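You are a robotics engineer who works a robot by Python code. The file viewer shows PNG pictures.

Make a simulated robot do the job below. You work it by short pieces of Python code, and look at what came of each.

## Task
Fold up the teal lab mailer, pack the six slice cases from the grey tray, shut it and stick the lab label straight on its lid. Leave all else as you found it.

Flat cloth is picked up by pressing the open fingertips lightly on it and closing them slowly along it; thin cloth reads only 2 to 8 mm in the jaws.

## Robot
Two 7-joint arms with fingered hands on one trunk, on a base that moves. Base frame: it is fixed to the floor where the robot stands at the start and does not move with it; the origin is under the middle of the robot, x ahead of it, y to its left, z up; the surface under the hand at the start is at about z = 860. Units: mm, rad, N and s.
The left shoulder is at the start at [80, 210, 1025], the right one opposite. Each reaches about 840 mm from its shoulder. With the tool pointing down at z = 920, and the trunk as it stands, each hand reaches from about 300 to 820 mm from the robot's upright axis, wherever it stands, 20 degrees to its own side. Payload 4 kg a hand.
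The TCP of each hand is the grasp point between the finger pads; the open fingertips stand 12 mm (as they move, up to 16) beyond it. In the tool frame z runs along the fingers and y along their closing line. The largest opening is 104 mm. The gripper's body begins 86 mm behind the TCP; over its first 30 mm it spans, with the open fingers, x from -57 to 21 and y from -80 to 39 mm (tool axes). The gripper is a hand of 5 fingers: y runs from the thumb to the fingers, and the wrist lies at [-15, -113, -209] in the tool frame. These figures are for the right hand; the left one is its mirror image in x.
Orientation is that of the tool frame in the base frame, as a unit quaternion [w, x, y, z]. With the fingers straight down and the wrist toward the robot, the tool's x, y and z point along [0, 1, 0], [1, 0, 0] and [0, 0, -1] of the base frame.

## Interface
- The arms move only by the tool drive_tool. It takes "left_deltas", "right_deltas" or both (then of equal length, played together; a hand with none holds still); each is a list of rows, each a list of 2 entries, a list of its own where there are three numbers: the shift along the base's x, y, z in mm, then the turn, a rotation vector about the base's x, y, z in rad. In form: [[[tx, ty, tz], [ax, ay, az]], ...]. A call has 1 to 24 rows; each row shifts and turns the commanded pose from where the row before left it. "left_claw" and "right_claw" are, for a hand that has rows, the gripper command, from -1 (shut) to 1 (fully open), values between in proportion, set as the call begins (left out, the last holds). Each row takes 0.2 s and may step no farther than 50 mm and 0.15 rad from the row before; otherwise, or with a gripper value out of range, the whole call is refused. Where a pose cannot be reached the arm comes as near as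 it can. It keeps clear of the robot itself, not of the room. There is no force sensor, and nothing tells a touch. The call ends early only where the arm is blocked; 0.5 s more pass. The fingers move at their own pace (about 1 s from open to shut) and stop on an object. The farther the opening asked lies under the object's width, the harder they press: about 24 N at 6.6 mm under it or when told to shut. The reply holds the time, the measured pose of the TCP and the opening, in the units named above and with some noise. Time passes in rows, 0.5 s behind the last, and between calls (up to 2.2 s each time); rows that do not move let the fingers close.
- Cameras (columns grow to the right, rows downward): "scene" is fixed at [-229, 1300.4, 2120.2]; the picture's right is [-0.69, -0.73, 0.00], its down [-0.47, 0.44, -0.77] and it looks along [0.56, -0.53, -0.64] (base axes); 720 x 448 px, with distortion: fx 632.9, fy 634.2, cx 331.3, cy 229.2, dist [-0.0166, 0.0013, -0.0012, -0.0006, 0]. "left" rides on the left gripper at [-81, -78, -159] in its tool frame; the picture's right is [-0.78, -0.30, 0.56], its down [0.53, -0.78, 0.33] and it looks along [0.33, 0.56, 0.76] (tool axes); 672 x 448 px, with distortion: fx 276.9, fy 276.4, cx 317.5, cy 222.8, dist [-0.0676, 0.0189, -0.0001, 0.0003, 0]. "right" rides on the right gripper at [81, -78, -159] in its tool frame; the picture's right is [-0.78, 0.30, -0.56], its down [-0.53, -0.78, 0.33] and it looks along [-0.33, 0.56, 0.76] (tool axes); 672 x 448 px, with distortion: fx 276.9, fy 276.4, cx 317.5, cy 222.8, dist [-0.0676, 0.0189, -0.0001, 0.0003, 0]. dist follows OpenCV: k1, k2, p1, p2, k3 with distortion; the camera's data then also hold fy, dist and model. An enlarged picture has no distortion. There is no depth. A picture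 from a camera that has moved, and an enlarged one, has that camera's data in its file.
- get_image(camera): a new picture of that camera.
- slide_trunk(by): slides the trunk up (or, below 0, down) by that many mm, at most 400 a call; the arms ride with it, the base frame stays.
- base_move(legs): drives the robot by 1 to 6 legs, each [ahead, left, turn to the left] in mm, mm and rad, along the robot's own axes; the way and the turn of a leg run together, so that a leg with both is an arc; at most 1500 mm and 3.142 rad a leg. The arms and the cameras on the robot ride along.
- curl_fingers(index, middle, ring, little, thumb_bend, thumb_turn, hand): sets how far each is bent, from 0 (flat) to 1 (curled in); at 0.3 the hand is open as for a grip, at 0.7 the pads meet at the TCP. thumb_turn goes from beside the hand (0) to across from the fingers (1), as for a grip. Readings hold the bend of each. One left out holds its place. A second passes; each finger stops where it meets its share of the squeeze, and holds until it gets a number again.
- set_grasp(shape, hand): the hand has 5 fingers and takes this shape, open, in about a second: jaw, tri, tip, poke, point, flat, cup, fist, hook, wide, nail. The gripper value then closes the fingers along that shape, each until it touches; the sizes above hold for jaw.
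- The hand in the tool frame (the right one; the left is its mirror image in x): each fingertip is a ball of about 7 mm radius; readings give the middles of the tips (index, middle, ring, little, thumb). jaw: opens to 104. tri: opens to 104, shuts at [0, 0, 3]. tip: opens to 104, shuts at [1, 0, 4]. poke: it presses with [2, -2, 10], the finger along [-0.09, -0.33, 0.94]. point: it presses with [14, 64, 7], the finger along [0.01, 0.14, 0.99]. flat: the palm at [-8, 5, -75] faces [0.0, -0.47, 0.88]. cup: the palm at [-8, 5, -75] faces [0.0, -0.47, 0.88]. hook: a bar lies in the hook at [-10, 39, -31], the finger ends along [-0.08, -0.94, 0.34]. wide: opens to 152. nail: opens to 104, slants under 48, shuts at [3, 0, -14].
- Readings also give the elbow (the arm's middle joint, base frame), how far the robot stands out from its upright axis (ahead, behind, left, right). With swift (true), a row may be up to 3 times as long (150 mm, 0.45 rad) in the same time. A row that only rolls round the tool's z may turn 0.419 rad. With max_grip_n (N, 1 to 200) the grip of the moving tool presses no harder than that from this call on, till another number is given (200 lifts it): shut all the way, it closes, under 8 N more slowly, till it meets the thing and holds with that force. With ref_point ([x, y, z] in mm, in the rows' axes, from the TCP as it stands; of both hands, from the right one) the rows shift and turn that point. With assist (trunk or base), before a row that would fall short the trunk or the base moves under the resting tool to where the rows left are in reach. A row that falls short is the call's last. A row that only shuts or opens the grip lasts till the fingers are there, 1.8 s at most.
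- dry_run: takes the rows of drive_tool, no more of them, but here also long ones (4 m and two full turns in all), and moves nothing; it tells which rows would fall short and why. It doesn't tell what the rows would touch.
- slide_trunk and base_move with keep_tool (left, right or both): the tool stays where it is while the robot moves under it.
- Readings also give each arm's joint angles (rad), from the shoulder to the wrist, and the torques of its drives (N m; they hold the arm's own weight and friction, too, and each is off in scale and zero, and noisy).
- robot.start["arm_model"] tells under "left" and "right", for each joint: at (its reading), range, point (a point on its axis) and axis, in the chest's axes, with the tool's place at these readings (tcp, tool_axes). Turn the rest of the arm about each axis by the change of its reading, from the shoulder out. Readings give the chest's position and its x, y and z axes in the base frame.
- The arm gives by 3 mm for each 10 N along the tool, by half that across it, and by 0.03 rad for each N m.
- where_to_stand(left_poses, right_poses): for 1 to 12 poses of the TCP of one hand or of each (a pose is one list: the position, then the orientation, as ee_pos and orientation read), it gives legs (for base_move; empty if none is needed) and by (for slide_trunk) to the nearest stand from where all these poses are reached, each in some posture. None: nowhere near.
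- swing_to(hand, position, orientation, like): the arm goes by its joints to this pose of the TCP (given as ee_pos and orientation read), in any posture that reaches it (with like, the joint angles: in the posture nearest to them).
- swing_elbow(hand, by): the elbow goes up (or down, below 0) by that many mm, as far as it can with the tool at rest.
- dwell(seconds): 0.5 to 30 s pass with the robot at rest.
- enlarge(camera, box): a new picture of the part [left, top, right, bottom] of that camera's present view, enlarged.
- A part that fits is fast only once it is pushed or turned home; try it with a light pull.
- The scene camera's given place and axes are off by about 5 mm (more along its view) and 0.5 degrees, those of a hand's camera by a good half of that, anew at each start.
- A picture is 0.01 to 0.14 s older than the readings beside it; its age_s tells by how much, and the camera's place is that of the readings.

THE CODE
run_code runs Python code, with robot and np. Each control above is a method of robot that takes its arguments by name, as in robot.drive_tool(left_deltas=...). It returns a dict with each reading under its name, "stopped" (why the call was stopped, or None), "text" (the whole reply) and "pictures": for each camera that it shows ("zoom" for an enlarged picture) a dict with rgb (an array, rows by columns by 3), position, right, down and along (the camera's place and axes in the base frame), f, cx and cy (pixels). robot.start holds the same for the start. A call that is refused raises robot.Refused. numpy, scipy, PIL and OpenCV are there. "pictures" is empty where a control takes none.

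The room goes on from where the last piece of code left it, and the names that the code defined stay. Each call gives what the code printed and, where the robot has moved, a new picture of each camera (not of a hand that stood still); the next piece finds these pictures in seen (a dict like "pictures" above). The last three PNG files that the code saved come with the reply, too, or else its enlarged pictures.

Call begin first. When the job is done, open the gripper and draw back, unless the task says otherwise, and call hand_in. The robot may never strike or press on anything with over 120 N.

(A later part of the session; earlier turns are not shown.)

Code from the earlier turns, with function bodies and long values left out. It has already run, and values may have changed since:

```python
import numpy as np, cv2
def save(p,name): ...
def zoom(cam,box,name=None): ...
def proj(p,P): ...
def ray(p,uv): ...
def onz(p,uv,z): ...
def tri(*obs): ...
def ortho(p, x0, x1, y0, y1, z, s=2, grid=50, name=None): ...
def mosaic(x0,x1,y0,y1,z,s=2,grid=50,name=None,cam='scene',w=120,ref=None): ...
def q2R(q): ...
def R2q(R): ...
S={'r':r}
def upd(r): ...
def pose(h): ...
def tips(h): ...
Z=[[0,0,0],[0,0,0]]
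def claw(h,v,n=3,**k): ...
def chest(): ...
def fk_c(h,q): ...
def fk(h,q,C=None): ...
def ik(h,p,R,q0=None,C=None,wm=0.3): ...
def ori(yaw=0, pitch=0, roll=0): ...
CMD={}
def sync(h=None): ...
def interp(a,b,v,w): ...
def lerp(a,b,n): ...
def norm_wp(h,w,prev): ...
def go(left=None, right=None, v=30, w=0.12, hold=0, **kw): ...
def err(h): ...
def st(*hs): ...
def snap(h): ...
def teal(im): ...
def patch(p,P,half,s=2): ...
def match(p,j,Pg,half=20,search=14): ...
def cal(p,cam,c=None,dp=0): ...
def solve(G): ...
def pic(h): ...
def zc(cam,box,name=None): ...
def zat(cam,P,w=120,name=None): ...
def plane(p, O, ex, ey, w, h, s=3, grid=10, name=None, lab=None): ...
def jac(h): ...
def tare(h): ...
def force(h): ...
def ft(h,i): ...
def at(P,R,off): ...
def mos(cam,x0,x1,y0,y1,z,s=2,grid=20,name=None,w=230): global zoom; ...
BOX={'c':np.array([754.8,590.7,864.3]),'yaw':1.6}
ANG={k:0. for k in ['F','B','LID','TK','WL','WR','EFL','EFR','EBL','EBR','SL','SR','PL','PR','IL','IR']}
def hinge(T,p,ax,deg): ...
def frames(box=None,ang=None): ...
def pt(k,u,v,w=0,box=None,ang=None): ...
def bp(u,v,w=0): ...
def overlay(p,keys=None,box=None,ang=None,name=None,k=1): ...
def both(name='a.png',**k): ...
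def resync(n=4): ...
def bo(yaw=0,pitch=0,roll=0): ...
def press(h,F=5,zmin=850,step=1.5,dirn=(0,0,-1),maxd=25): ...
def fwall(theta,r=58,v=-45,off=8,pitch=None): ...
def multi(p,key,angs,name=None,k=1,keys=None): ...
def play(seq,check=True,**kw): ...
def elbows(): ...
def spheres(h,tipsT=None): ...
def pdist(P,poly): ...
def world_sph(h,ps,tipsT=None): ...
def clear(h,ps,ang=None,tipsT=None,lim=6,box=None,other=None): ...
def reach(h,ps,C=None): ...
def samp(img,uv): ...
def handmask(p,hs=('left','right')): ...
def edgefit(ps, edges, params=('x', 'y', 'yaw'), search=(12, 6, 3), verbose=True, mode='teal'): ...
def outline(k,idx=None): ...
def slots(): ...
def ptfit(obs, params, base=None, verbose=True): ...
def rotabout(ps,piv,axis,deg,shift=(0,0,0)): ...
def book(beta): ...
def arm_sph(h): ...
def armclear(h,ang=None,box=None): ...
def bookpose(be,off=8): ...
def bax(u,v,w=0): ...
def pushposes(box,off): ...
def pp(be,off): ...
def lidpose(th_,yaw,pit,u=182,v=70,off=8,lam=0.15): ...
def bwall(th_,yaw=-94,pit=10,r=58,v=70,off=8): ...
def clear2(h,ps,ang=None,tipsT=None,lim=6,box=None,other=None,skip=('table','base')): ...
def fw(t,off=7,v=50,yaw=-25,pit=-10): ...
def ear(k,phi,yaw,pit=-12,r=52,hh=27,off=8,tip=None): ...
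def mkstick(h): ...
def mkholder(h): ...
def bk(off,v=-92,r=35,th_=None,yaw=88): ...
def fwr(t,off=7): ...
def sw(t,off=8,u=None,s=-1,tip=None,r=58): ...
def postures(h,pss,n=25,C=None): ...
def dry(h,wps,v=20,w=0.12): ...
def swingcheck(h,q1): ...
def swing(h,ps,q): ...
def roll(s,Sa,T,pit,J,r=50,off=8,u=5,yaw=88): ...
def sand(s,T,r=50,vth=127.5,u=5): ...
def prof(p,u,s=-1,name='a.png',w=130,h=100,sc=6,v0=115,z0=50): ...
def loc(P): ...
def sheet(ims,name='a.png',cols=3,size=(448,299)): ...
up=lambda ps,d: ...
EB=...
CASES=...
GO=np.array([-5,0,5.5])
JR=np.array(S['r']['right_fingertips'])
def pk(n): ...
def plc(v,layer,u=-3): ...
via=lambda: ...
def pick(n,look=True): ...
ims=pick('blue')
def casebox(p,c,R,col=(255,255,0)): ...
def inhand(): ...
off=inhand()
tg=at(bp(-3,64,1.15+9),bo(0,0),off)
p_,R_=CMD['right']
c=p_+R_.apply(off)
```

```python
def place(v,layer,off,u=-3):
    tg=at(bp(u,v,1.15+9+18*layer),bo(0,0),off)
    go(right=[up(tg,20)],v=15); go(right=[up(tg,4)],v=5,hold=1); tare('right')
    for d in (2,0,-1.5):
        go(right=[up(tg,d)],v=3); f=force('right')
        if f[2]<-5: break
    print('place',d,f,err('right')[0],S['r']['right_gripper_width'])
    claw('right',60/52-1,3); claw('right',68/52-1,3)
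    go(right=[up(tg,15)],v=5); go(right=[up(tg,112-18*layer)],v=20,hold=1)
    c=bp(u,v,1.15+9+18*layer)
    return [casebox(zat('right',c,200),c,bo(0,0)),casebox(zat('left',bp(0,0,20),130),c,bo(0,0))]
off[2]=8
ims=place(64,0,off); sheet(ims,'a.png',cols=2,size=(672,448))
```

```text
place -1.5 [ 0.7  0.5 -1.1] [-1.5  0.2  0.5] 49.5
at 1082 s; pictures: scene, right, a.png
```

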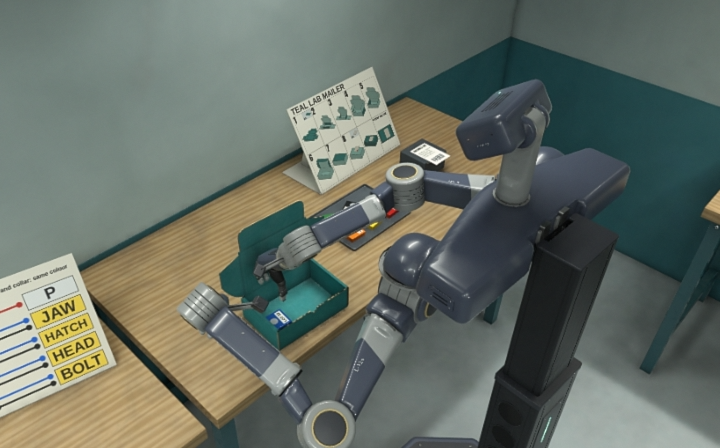

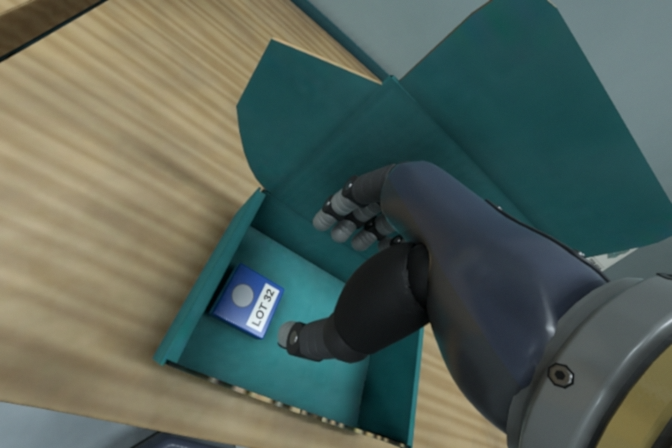

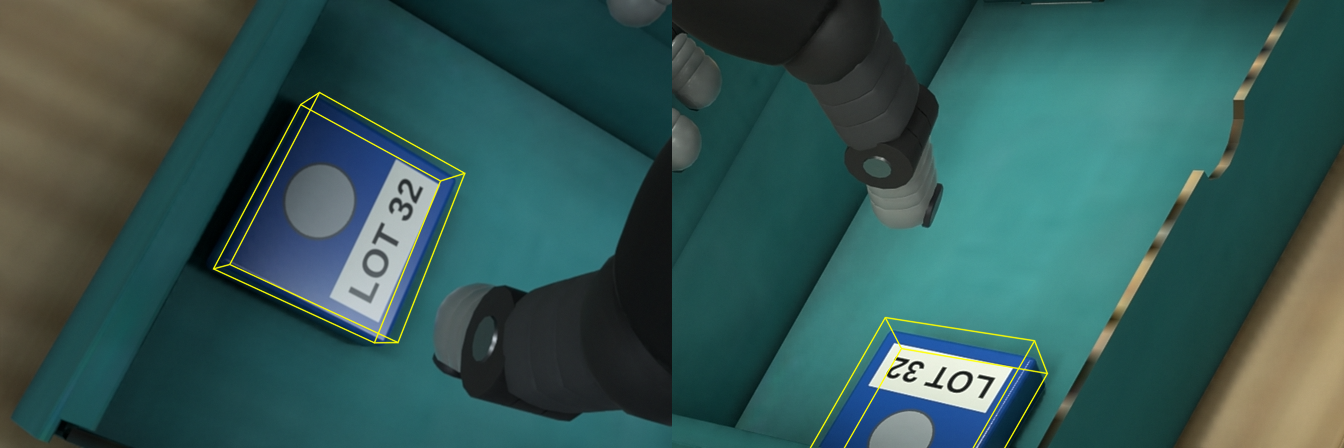

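```python
c=bp(-3,64,10)
A=zat('right',c,200); B=zat('left',c,90); Cc=zat('scene',c,50)
def dot(p,c):
    im=p['rgb'].astype(float); uv=proj(p,c); g=im.min(2); sat=(im.max(2)-im.min(2))/(im.max(2)+1)
    m=((sat<0.33)&(g>45)).astype(np.uint8); m=cv2.morphologyEx(m,cv2.MORPH_OPEN,np.ones((5,5),np.uint8)); n,l,st_,ce=cv2.connectedComponentsWithStats(m)
    k=1+np.argmin(np.linalg.norm(ce[1:]-uv,axis=1)+1e4*(st_[1:,4]<300)); return ce[k]
d0=bp(-3,64+10,17)
obs=[(p,dot(p,d0)) for p in (A,B,Cc)]; print([o[1] for o in obs]); X,e=tri(*obs); print(X,loc(X),e)
ims=[]
for p,uv in obs:
    im=p['rgb'].copy(); cv2.circle(im,tuple(int(x) for x in uv),3,(255,0,0),-1); ims.append(im)
sheet(ims,'a.png',cols=3,size=(600,400))
b,a=edgefit([pic('left'),pic('right'),pic('scene')],EB+outline('WL')+outline('WR')+outline('TK'),params=('x','y','z','yaw','LID'),search=(6,4,3))
```

```text
[array([319.1, 201.1]), array([298.1, 266. ]), array([320.4, 235.4])]
[689.7 644.1 881.8] [-4.4 76.5 18.3] [0.2, 0.9, 0.8]
fit [179, 141, 126] med 0.55 [688.6 570.  865.9] -2.68 {'LID': np.float64(-0.7)}
at 1082 s; pictures: a.png
```

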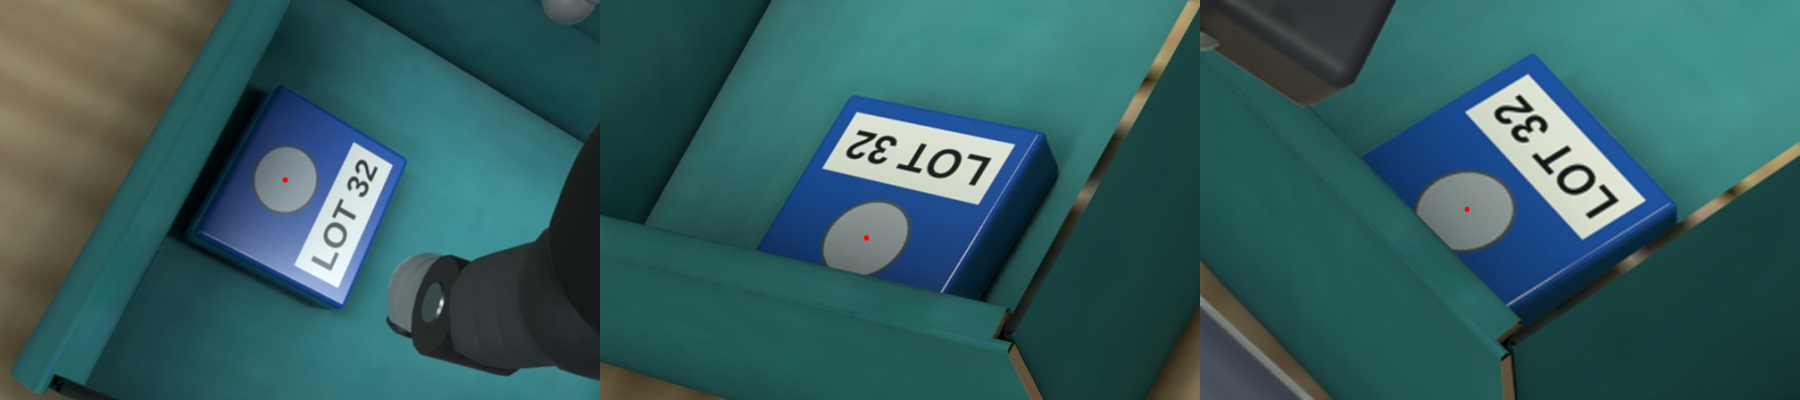

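```python
BOX['c']=np.array([689.5,568.8,863.5]); GO=np.array([-5,0,3.5])
def place(v,layer,off,u=-3):
    zc_=1.15+8.6+17.2*layer
    tg=at(bp(u,v,zc_),bo(0,0),off)
    go(right=[up(tg,20)],v=15); go(right=[up(tg,4)],v=5,hold=1); tare('right')
    for d in (2,0,-1.5,-3):
        go(right=[up(tg,d)],v=3); f=force('right')
        if f[2]<-3.5: break
    print('place',d,f,err('right')[0],S['r']['right_gripper_width'])
    claw('right',60/52-1,3); claw('right',68/52-1,3)
    go(right=[up(tg,15)],v=5); go(right=[up(tg,114-17*layer)],v=20,hold=1)
    c=bp(u,v,zc_)
    return [casebox(zat('right',c,200),c,bo(0,0))]
def move_case(n,v,layer):
    go(right=[up(plc(-30,0),112),via()],v=25)
    ims=pick(n); off=inhand(); off[2]+=1.5
    go(right=[via(),up(plc(min(v,0),0),112),up(plc(v,0),112)],v=22,hold=1)
    assert 47<S['r']['right_gripper_width']<58
    return ims[1:]+place(v,layer,off)
ims=move_case('black',3,0)
sheet(ims,'a.png',cols=3,size=(600,400))
```

```text
black err [-1.2 -2.   0.4] width 49.9 [[5.9, 31.4, 3.9], [-11.3, 32.3, 4.2], [-28.0, 32.1, -0.3], [-43.1, 28.0, -12.7], [1.5, -34.9, 3.3]]
held 49.9
place -3 [ 1.1  0.1 -5.5] [-1.9 -1.   2.1] 50.0
at 1113 s; pictures: scene, right, a.png
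```

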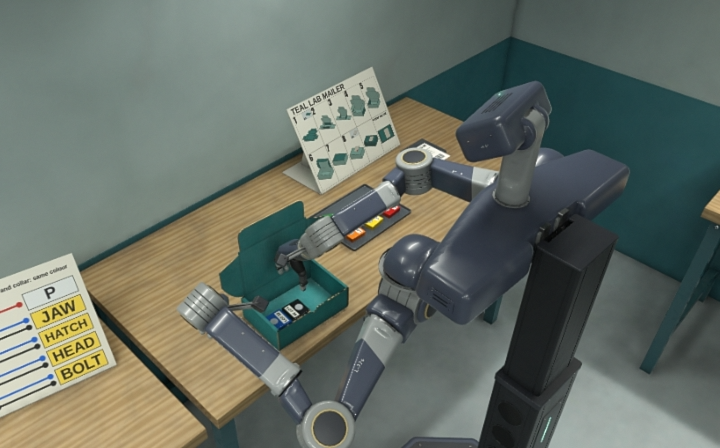

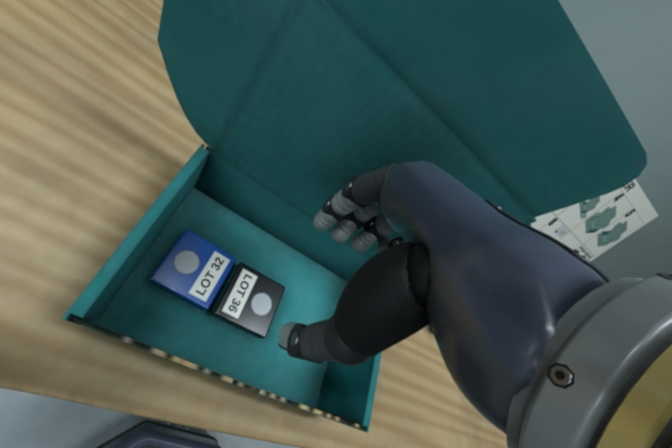

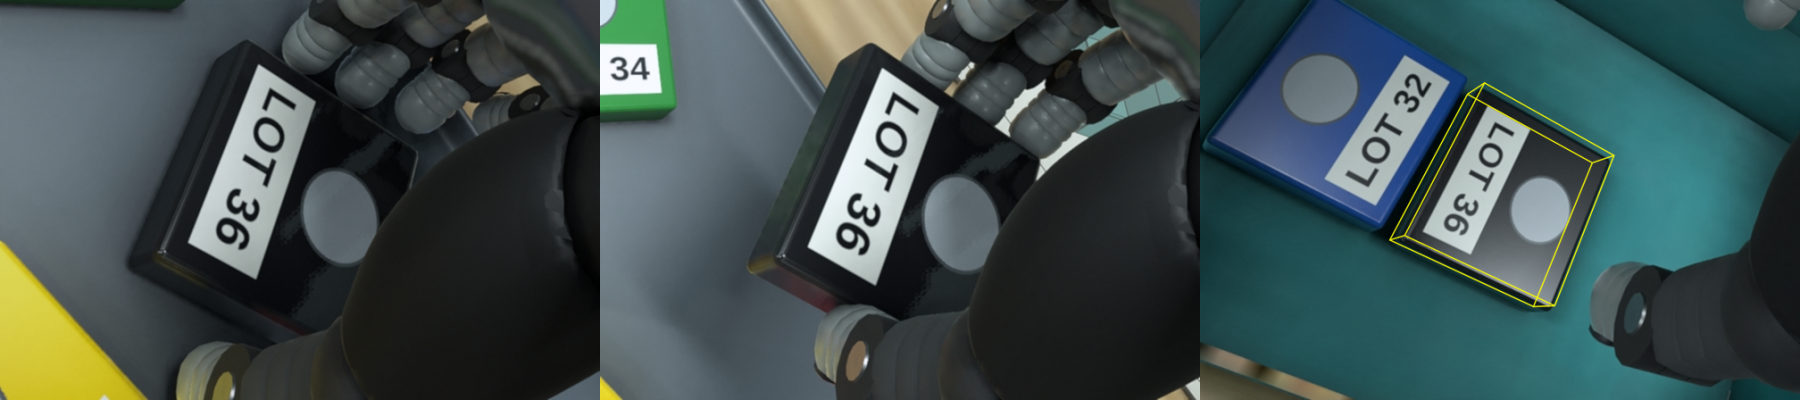

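```python
ims=move_case('green',-57.5,0)
sheet(ims,'a.png',cols=3,size=(600,400))
```

```text
green err [ 0.9 -2.1 -0.3] width 51.0 [[5.0, 31.6, 3.3], [-10.8, 32.0, 4.6], [-26.4, 31.8, -0.2], [-41.9, 39.2, -11.0], [1.3, -34.2, 2.7]]
held 50.7
place -3 [-0.2  0.5 -3. ] [-1.  -0.6  0.8] 50.3
at 1141 s; pictures: scene, right, a.png
```

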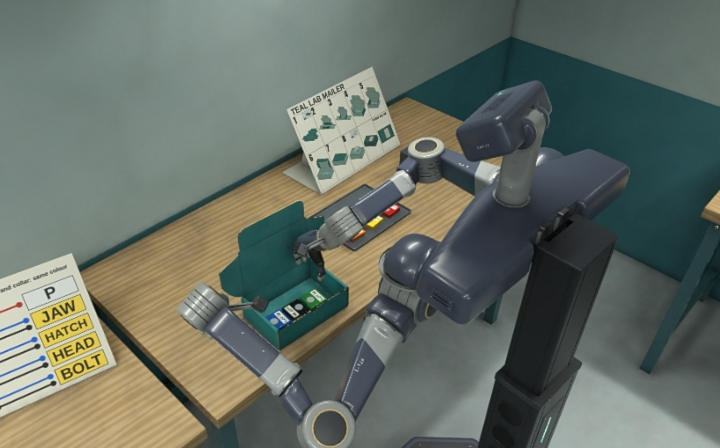

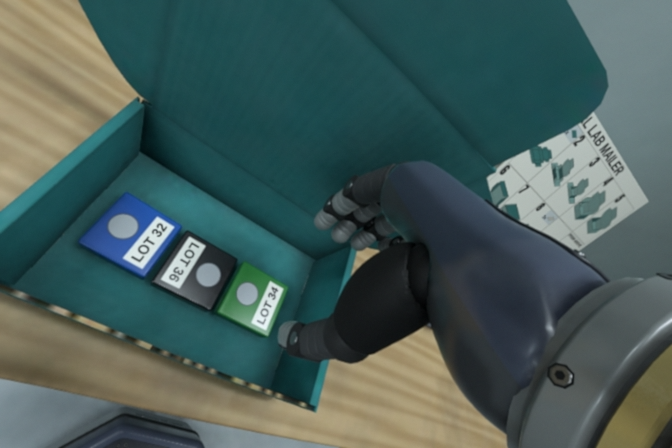

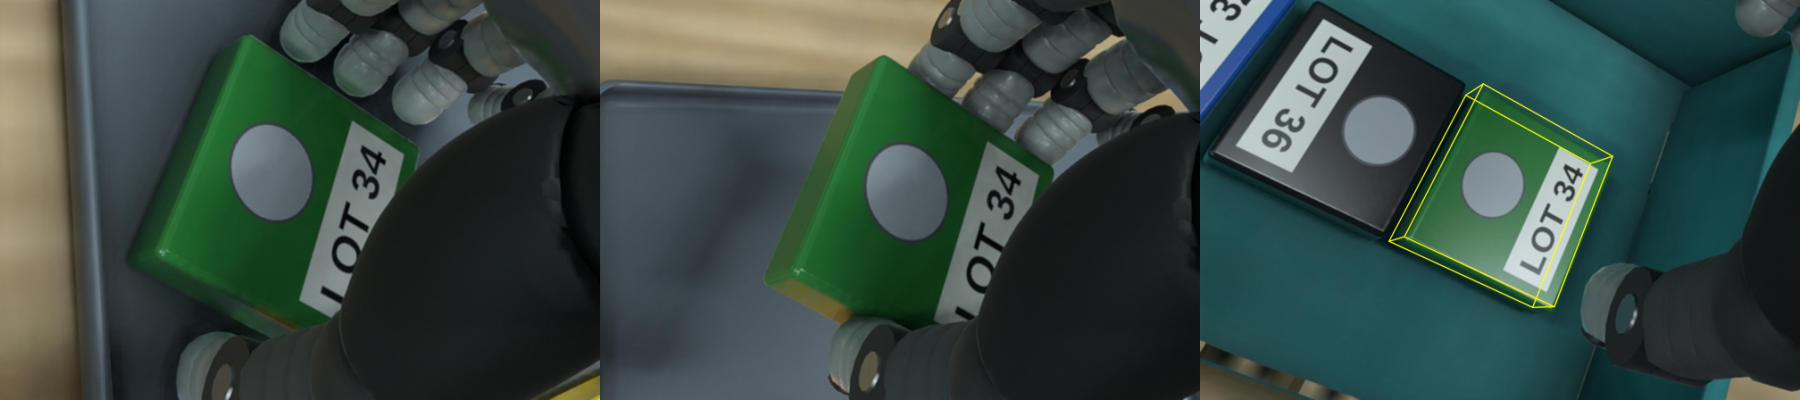

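```python
ims=move_case('red',64.5,1,)
sheet(ims,'a.png',cols=3,size=(600,400))
```

```text
red err [-1.1 -0.7 -0.5] width 49.7 [[6.1, 31.6, 4.3], [-10.4, 32.8, 4.3], [-26.7, 31.4, -1.1], [-42.7, 28.1, -11.7], [1.0, -33.3, 2.2]]
held 49.7
place -3 [ 1.   0.4 -2.1] [-0.6  0.6  1.4] 49.6
at 1172 s; pictures: scene, right, a.png
```

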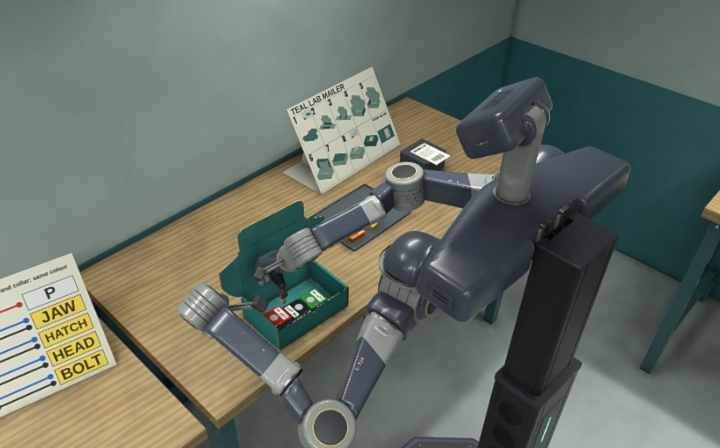

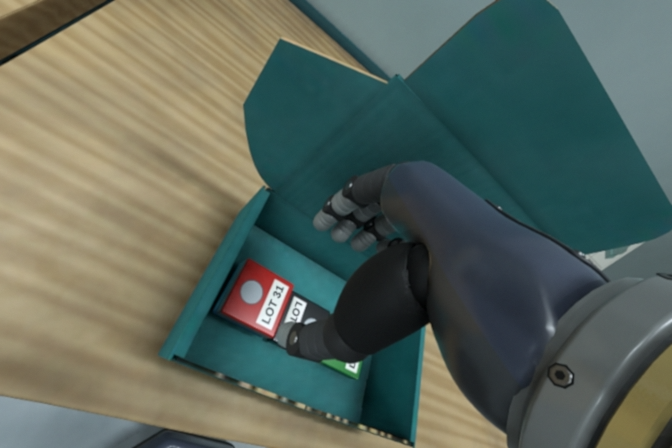

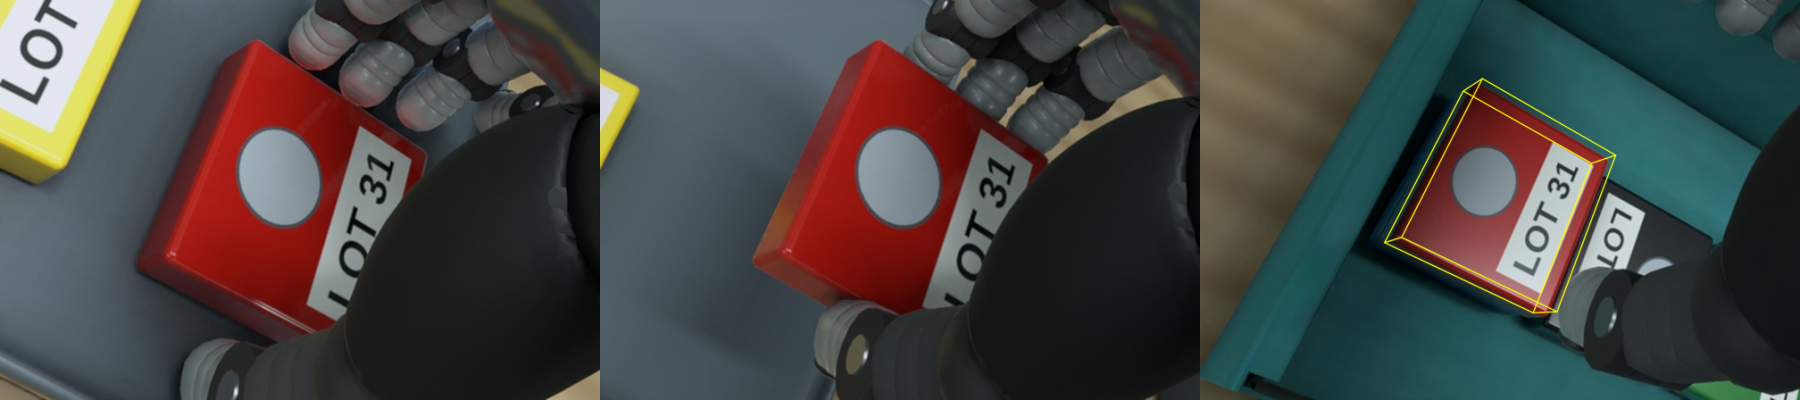

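```python
ims=move_case('yellow',3,1)
ims+=move_case('orange',-57.5,1)
sheet(ims,'a.png',cols=3,size=(600,400))
```

```text
yellow err [-0.3 -0.6  0.3] width 50.6 [[6.2, 31.6, 4.0], [-10.9, 31.7, 4.7], [-27.8, 32.6, 0.6], [-43.4, 43.1, -12.2], [0.4, -35.7, 2.9]]
held 50.4
place -3 [-0.3  0.6 -1. ] [-0.  -0.   1.5] 50.1
orange err [-0.2 -0.6  1.6] width 49.9 [[6.1, 31.0, 3.6], [-10.7, 31.6, 3.9], [-27.9, 30.9, 0.1], [-43.5, 27.1, -11.5], [1.1, -35.4, 2.8]]
held 49.9
place -3 [-1.  -0.5  1. ] [-0.3  0.1  0.9] 48.7
at 1226 s; pictures: scene, right, a.png
```

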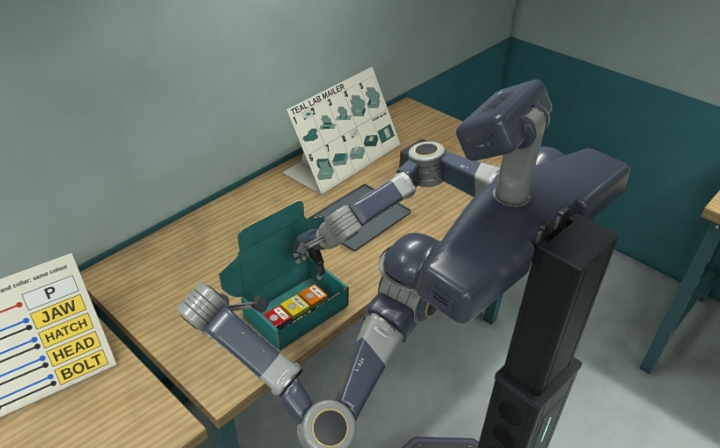

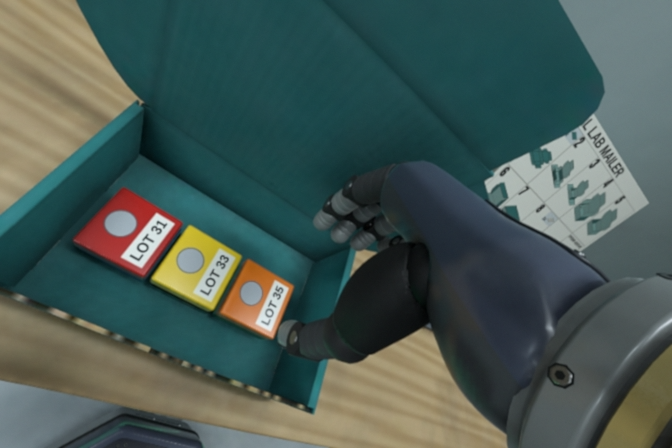

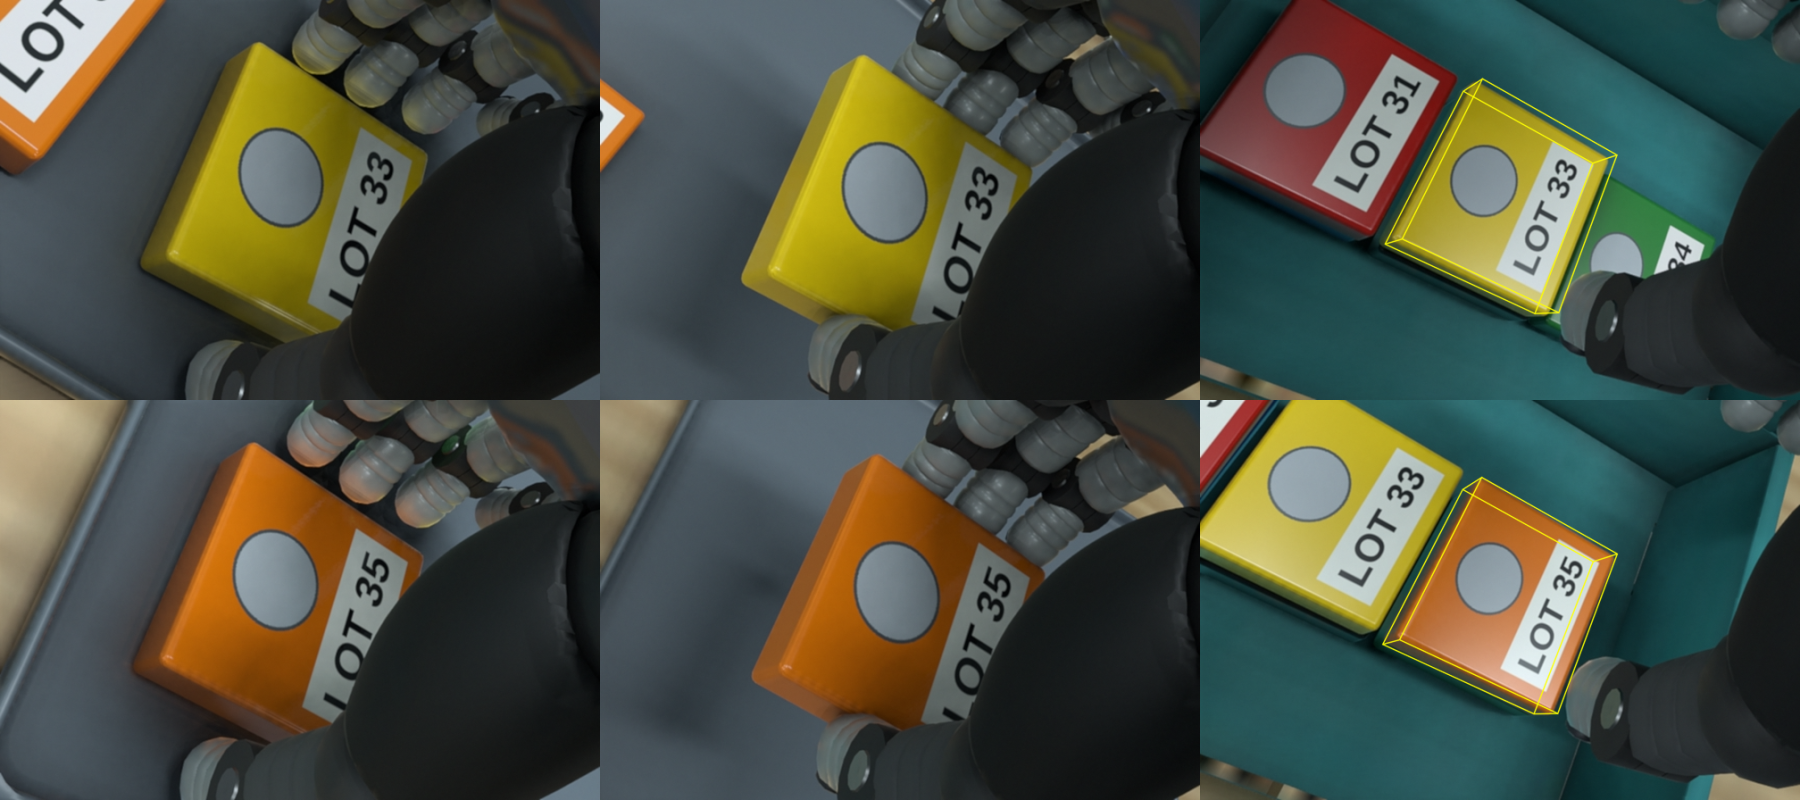

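```python
go(right=[(np.array([640,470,1020.]),ori(10,0)),(np.array([600,230,1060.]),ori(35,0))],left=[(np.array([570,800,1100.]),ori(-35,0)),(np.array([600,600,1100.]),ori(-35,0))][:1],v=25)
r=upd(robot.base_move(legs=[[0,170,0]])); print(r['stopped'],r['robot x, y, heading']); resync(2)
HR=mkholder('right'); HL=mkholder('left')
go(left=[(np.array([610,790,1060.]),ori(-40,0))],right=[(np.array([610,350,1060.]),ori(40,0))],v=25,hold=2)
EW_=outline('WL')+outline('WR')+outline('TK')
b,a=edgefit([pic('left'),pic('right'),pic('scene')],EB+EW_,params=('x','y','yaw','LID','TK','WL','WR'),search=(8,4,3))
both('a.png',box=b,ang=a)
```

```text
None [200.9, 570.2, -0.009]
right holder [[5.6, 6.4, 4.2], [-11.1, 3.2, 3.7], [-26.6, 4.3, 0.3], [-35.8, -4.9, -19.8], [0.6, -2.6, 2.2]]
left holder [[-6.0, 48.6, 5.8], [11.2, 0.6, 2.2], [27.3, 24.6, -0.9], [36.1, -4.8, -21.2], [-1.3, 7.9, -1.3]]
fit [190, 176, 172] med 0.52 [689.8 568.  863.5] -2.76 {'LID': np.float64(-1.1), 'TK': np.float64(-1.8), 'WL': np.float64(-1.9), 'WR': np.float64(-5.4)}
at 1262 s; pictures: scene, right, left, a.png
```

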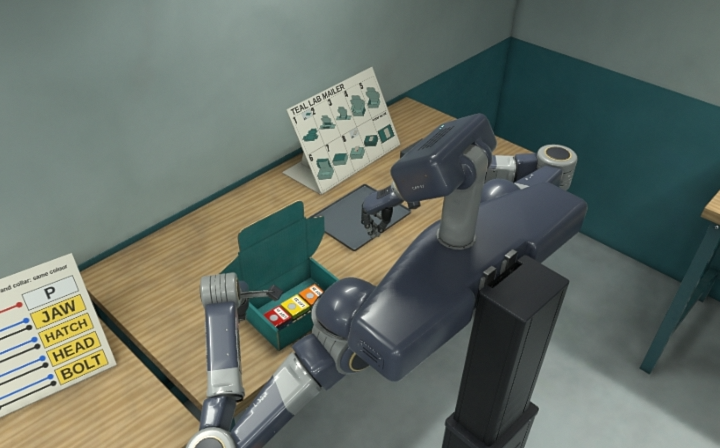

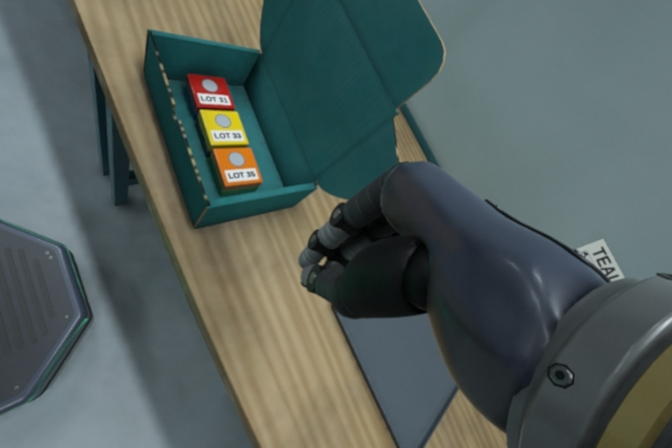

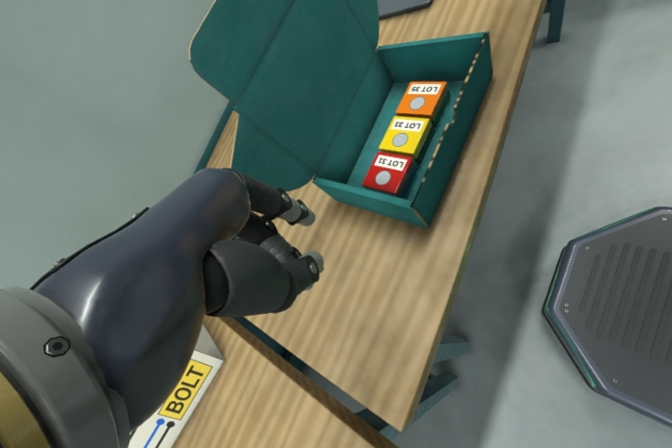

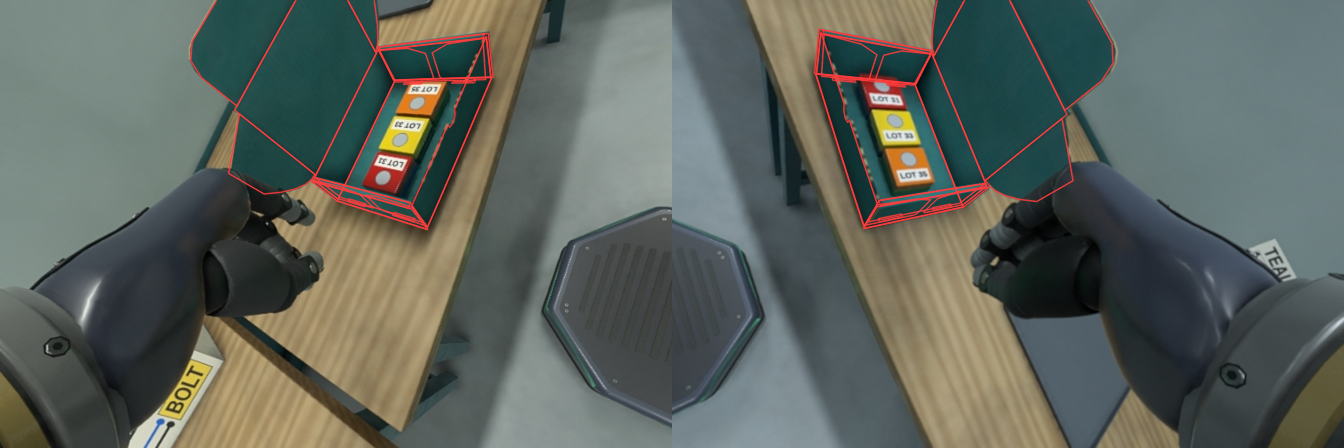

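```python
BOX.update(b); ANG.update(LID=-1.1,TK=-1.5,WL=-1,WR=-3)
print(S['r']['right_bend'],S['r']['left_bend'])
def mkholder(h):
    upd(robot.drive_tool(**{h+'_deltas':[Z]},max_grip_n=200))
    upd(robot.set_grasp(shape='jaw',hand=h)); upd(robot.dwell(seconds=2)); claw(h,12/52-1,8); claw(h,-1,8,max_grip_n=10)
    upd(robot.curl_fingers(hand=h,little=0.8)); upd(robot.dwell(seconds=1))
    T=np.array(S['r'][h+'_fingertips']); print(h,'holder',T.tolist()); return T
HL=mkholder('left')
```

```text
[0.7, 0.71, 0.71, 0.8, 0.7, 1.0] [0.36, 0.72, 0.57, 0.8, 0.72, 1.0]
left holder [[-6.0, 5.6, 4.0], [10.4, 3.0, 3.5], [26.7, 3.9, -0.1], [37.2, -3.3, -18.1], [1.1, -2.3, 1.9]]
at 1272 s; pictures: scene, left
```

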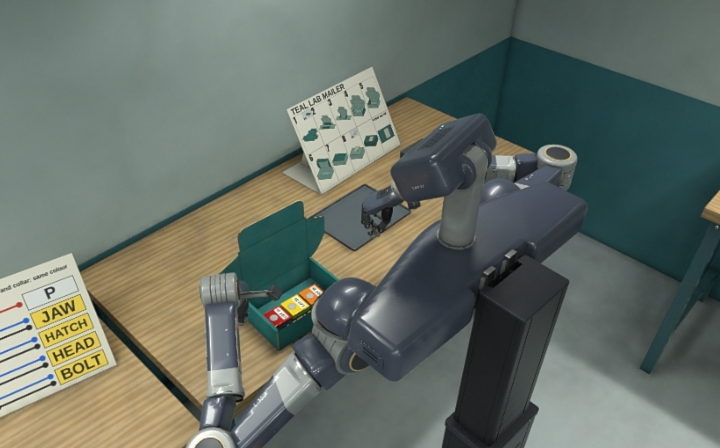

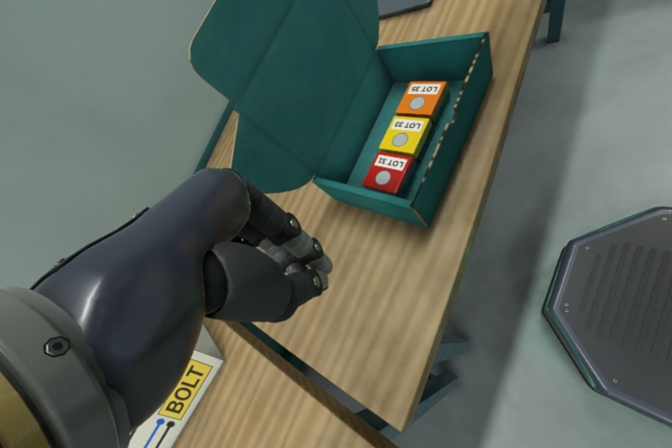

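```python
def wing(s,phi,off=8.2,d=47,sh=80,pit=52,lid=None):
    n='L' if s>0 else 'R'; a={'W'+n:phi}
    if lid is not None: a['LID']=lid
    T=HL if s>0 else HR
    return at(pt('W'+n,148+sh,s*(107.7+d),-off,ang=a),bo(-s*np.interp(phi,[0,115],[98,60]),pit),T[0]),a
for phi in (0,20,45,70,90,105,118):
    p_,a_=wing(-1,phi); print(phi,p_[0],clear2('right',p_,ang=a_,tipsT=HR,lim=8))
hl=at(bp(-3,3,35.6+7),bo(-75,0),[10,2,4]); print(clear2('left',hl,ang={'WR':118},tipsT=HL,lim=30))
dry('left',[up(hl,100),hl])
pre=wing(-1,0,off=30,d=100)[0]
w1=(bp(10,-270,180),bo(75,35)); w2=(bp(100,-270,165),bo(95,50))
dry('right',[w1,w2,pre]+[wing(-1,p)[0] for p in (0,45,90,118)])
```

```text
0 [ 775.5  402.6 1011.9] {'WR/idxT': 0}
20 [ 758.1  402.7 1012.2] {'WR/idxT': 0}
45 [ 738.4  410.9 1012.6] {'WR/idxT': 0}
70 [ 724.   426.2 1012.9] {'WR/idxT': 0}
90 [ 718.1  441.8 1013. ] {'WR/idxT': 0}
105 [ 717.4  454.1 1013. ] {'WR/idxT': 0}
118 [ 719.5  464.5 1013. ] {'WR/idxT': 0}
{}
every row is in reach
right hand would fall short: row 2, 3, 4 (row 2: joint 4, 6 at its end (1 is at the shoulder); short by 18.0 mm and 0.087 rad; another posture of the arm reaches the last pose; with assist the robot looks for a place from which the rows are in reach)
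at 1272 s; pictures: scene
```

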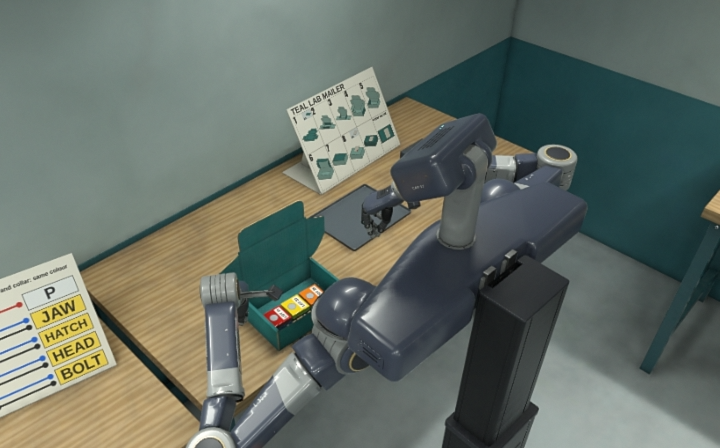

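```python
r=upd(robot.base_move(legs=[[45,0,0]])); print(r['stopped'],r['robot x, y, heading']); resync(2)
def wing(s,phi,off=8.2,d=47,sh=80,pit=45,lid=None):
    n='L' if s>0 else 'R'; a={'W'+n:phi}
    if lid is not None: a['LID']=lid
    T=HL if s>0 else HR
    return at(pt('W'+n,148+sh,s*(107.7+d),-off,ang=a),bo(-s*np.interp(phi,[0,115],[88,60]),pit),T[0]),a
for phi in (0,20,45,70,90,105,118):
    p_,a_=wing(-1,phi); print(phi,p_[0],clear2('right',p_,ang=a_,tipsT=HR,lim=8))
dry('left',[up(hl,100),hl])
pre=wing(-1,0,off=28,d=90)[0]
w1=(bp(10,-240,180),bo(70,30)); w2=(bp(90,-230,165),bo(88,45))
dry('right',[w1,w2,pre,wing(-1,0,off=22)[0]]+[wing(-1,p)[0] for p in (0,45,90,118)])
```

```text
None [241.1, 566.5, -0.009]
0 [ 774.2  401.3 1012.8] {'WR/idx1': -2}
20 [ 757.   401.8 1013.1] {'WR/idxT': 0}
45 [ 737.4  410.2 1013.5] {'WR/idxT': 0}
70 [ 723.3  425.8 1013.8] {'WR/idxT': 0}
90 [ 717.6  441.5 1013.9] {'WR/idxT': 0}
105 [ 717.1  453.8 1013.9] {'WR/idxT': 0}
118 [ 719.4  464.3 1013.9] {'WR/idxT': 0}
every row is in reach
every row is in reach
at 1275 s; pictures: scene, right, left
```

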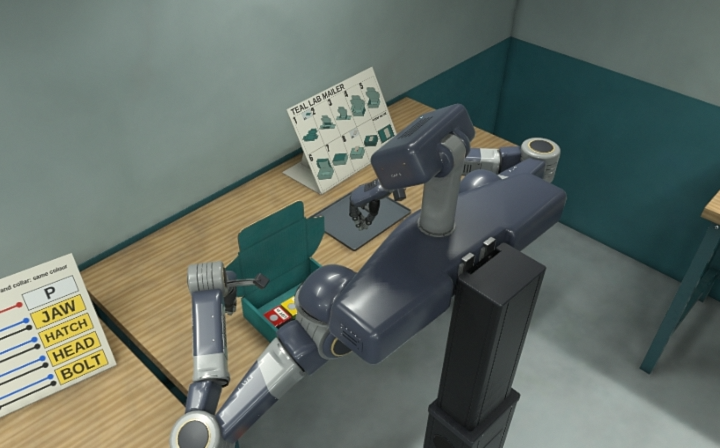

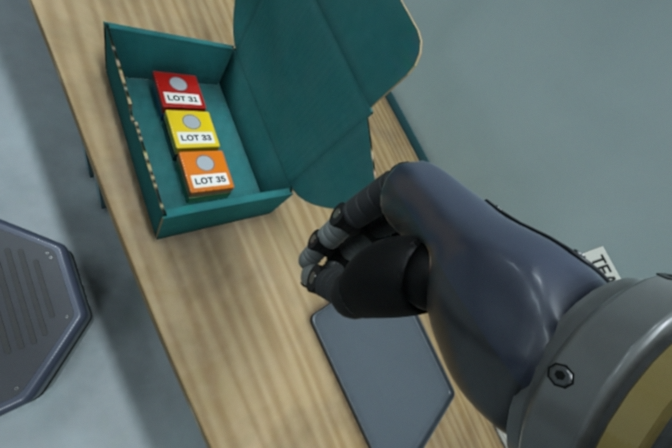

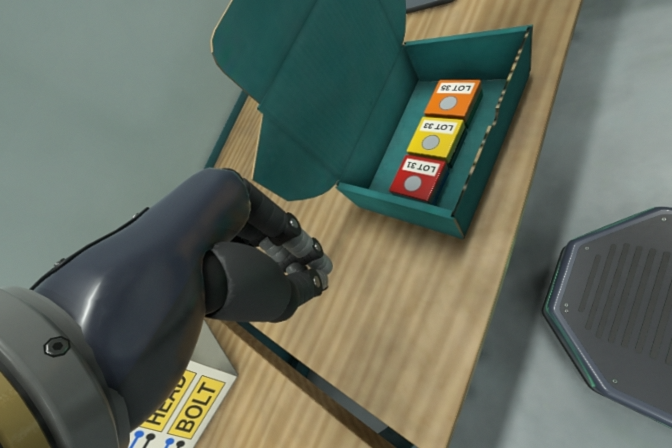

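```python
go(left=[(bp(-30,100,170),bo(-70,0)),up(hl,90)],v=20); go(left=[up(hl,12)],v=15); go(left=[up(hl,4)],v=4)
press('left',9,step=1.5,maxd=14)
go(right=[w1,w2,pre],v=20); go(right=[wing(-1,0,off=22)[0]],v=10,hold=1)
elbows(); print(armclear('right'))
both('a.png')
```

```text
left press 12.0 cmd [676.8 571.  902.1] F [-1.7  0.7 -9.8] tips z [901.4 902.5 906.1 932.3 904. ]
elbows [506.9, 945.1, 1100.6] [480.8, 157.9, 1114.5]
[(176, 'WR'), (236, 'LID')]
at 1289 s; pictures: scene, right, left, a.png
```

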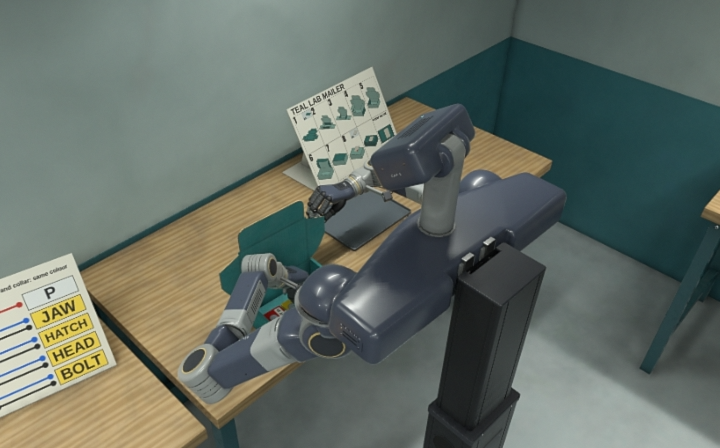

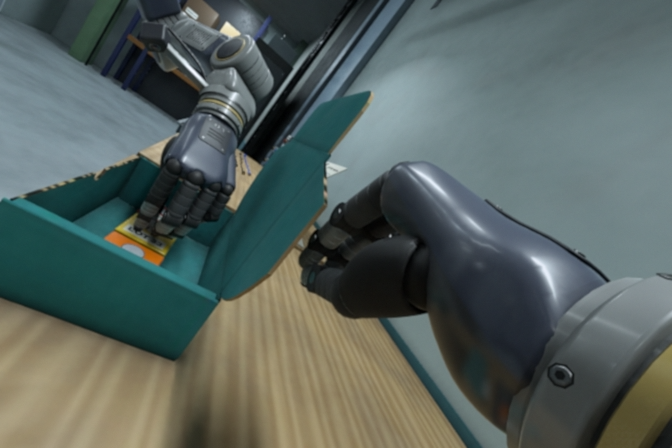

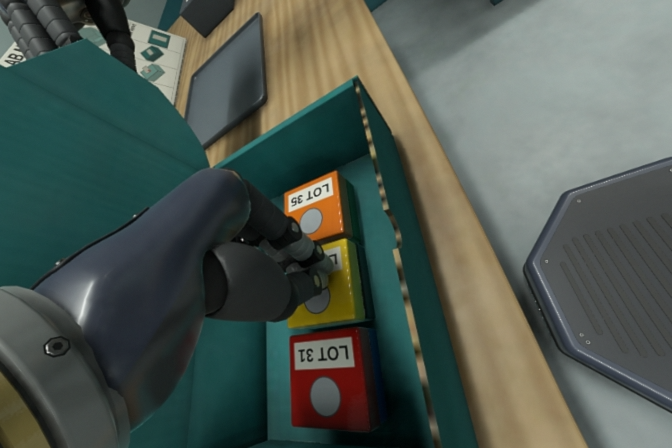

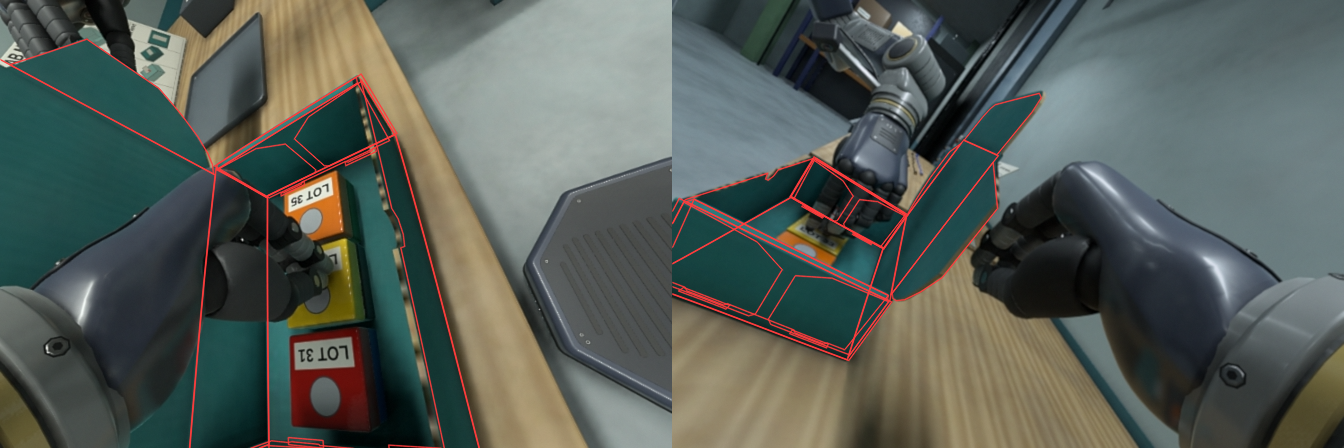

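```python
def fitw(params,edges=None,ps=None,search=(20,10,5,3)):
    ps=ps or [pic('left'),pic('right'),pic('scene')]
    return edgefit(ps,edges or (outline('WL')+outline('WR')+outline('TK')),params=params,search=search)
ims=[]
for grp in ([(0,0),(10,2),(20,4)],[(32,5),(45,5)]):
    go(right=[wing(-1,p,lid=l,d=46,sh=75)[0] for p,l in grp],v=4,hold=2)
    ANG.update(WR=grp[-1][0]-5,LID=grp[-1][1])
    b,a=fitw(('LID','WR')); ANG.update(a)
    ims+=[overlay(pic('left'),keys=['LID','WR','TK','base']),overlay(pic('right'),keys=['LID','WR','TK','SR']),overlay(zat('scene',bp(60,-60,130),160),keys=['LID','WR','TK'])]
sheet(ims,'a.png',cols=3,size=(600,400))
```

```text
fit [17, 112, 57] med 0.50 [689.8 568.  863.5] -2.76 {'LID': np.float64(9.8), 'WR': np.float64(9.9)}
fit [16, 94, 60] med 0.51 [689.8 568.  863.5] -2.76 {'LID': np.float64(14.7), 'WR': np.float64(27.8)}
at 1294 s; pictures: scene, right, a.png
```

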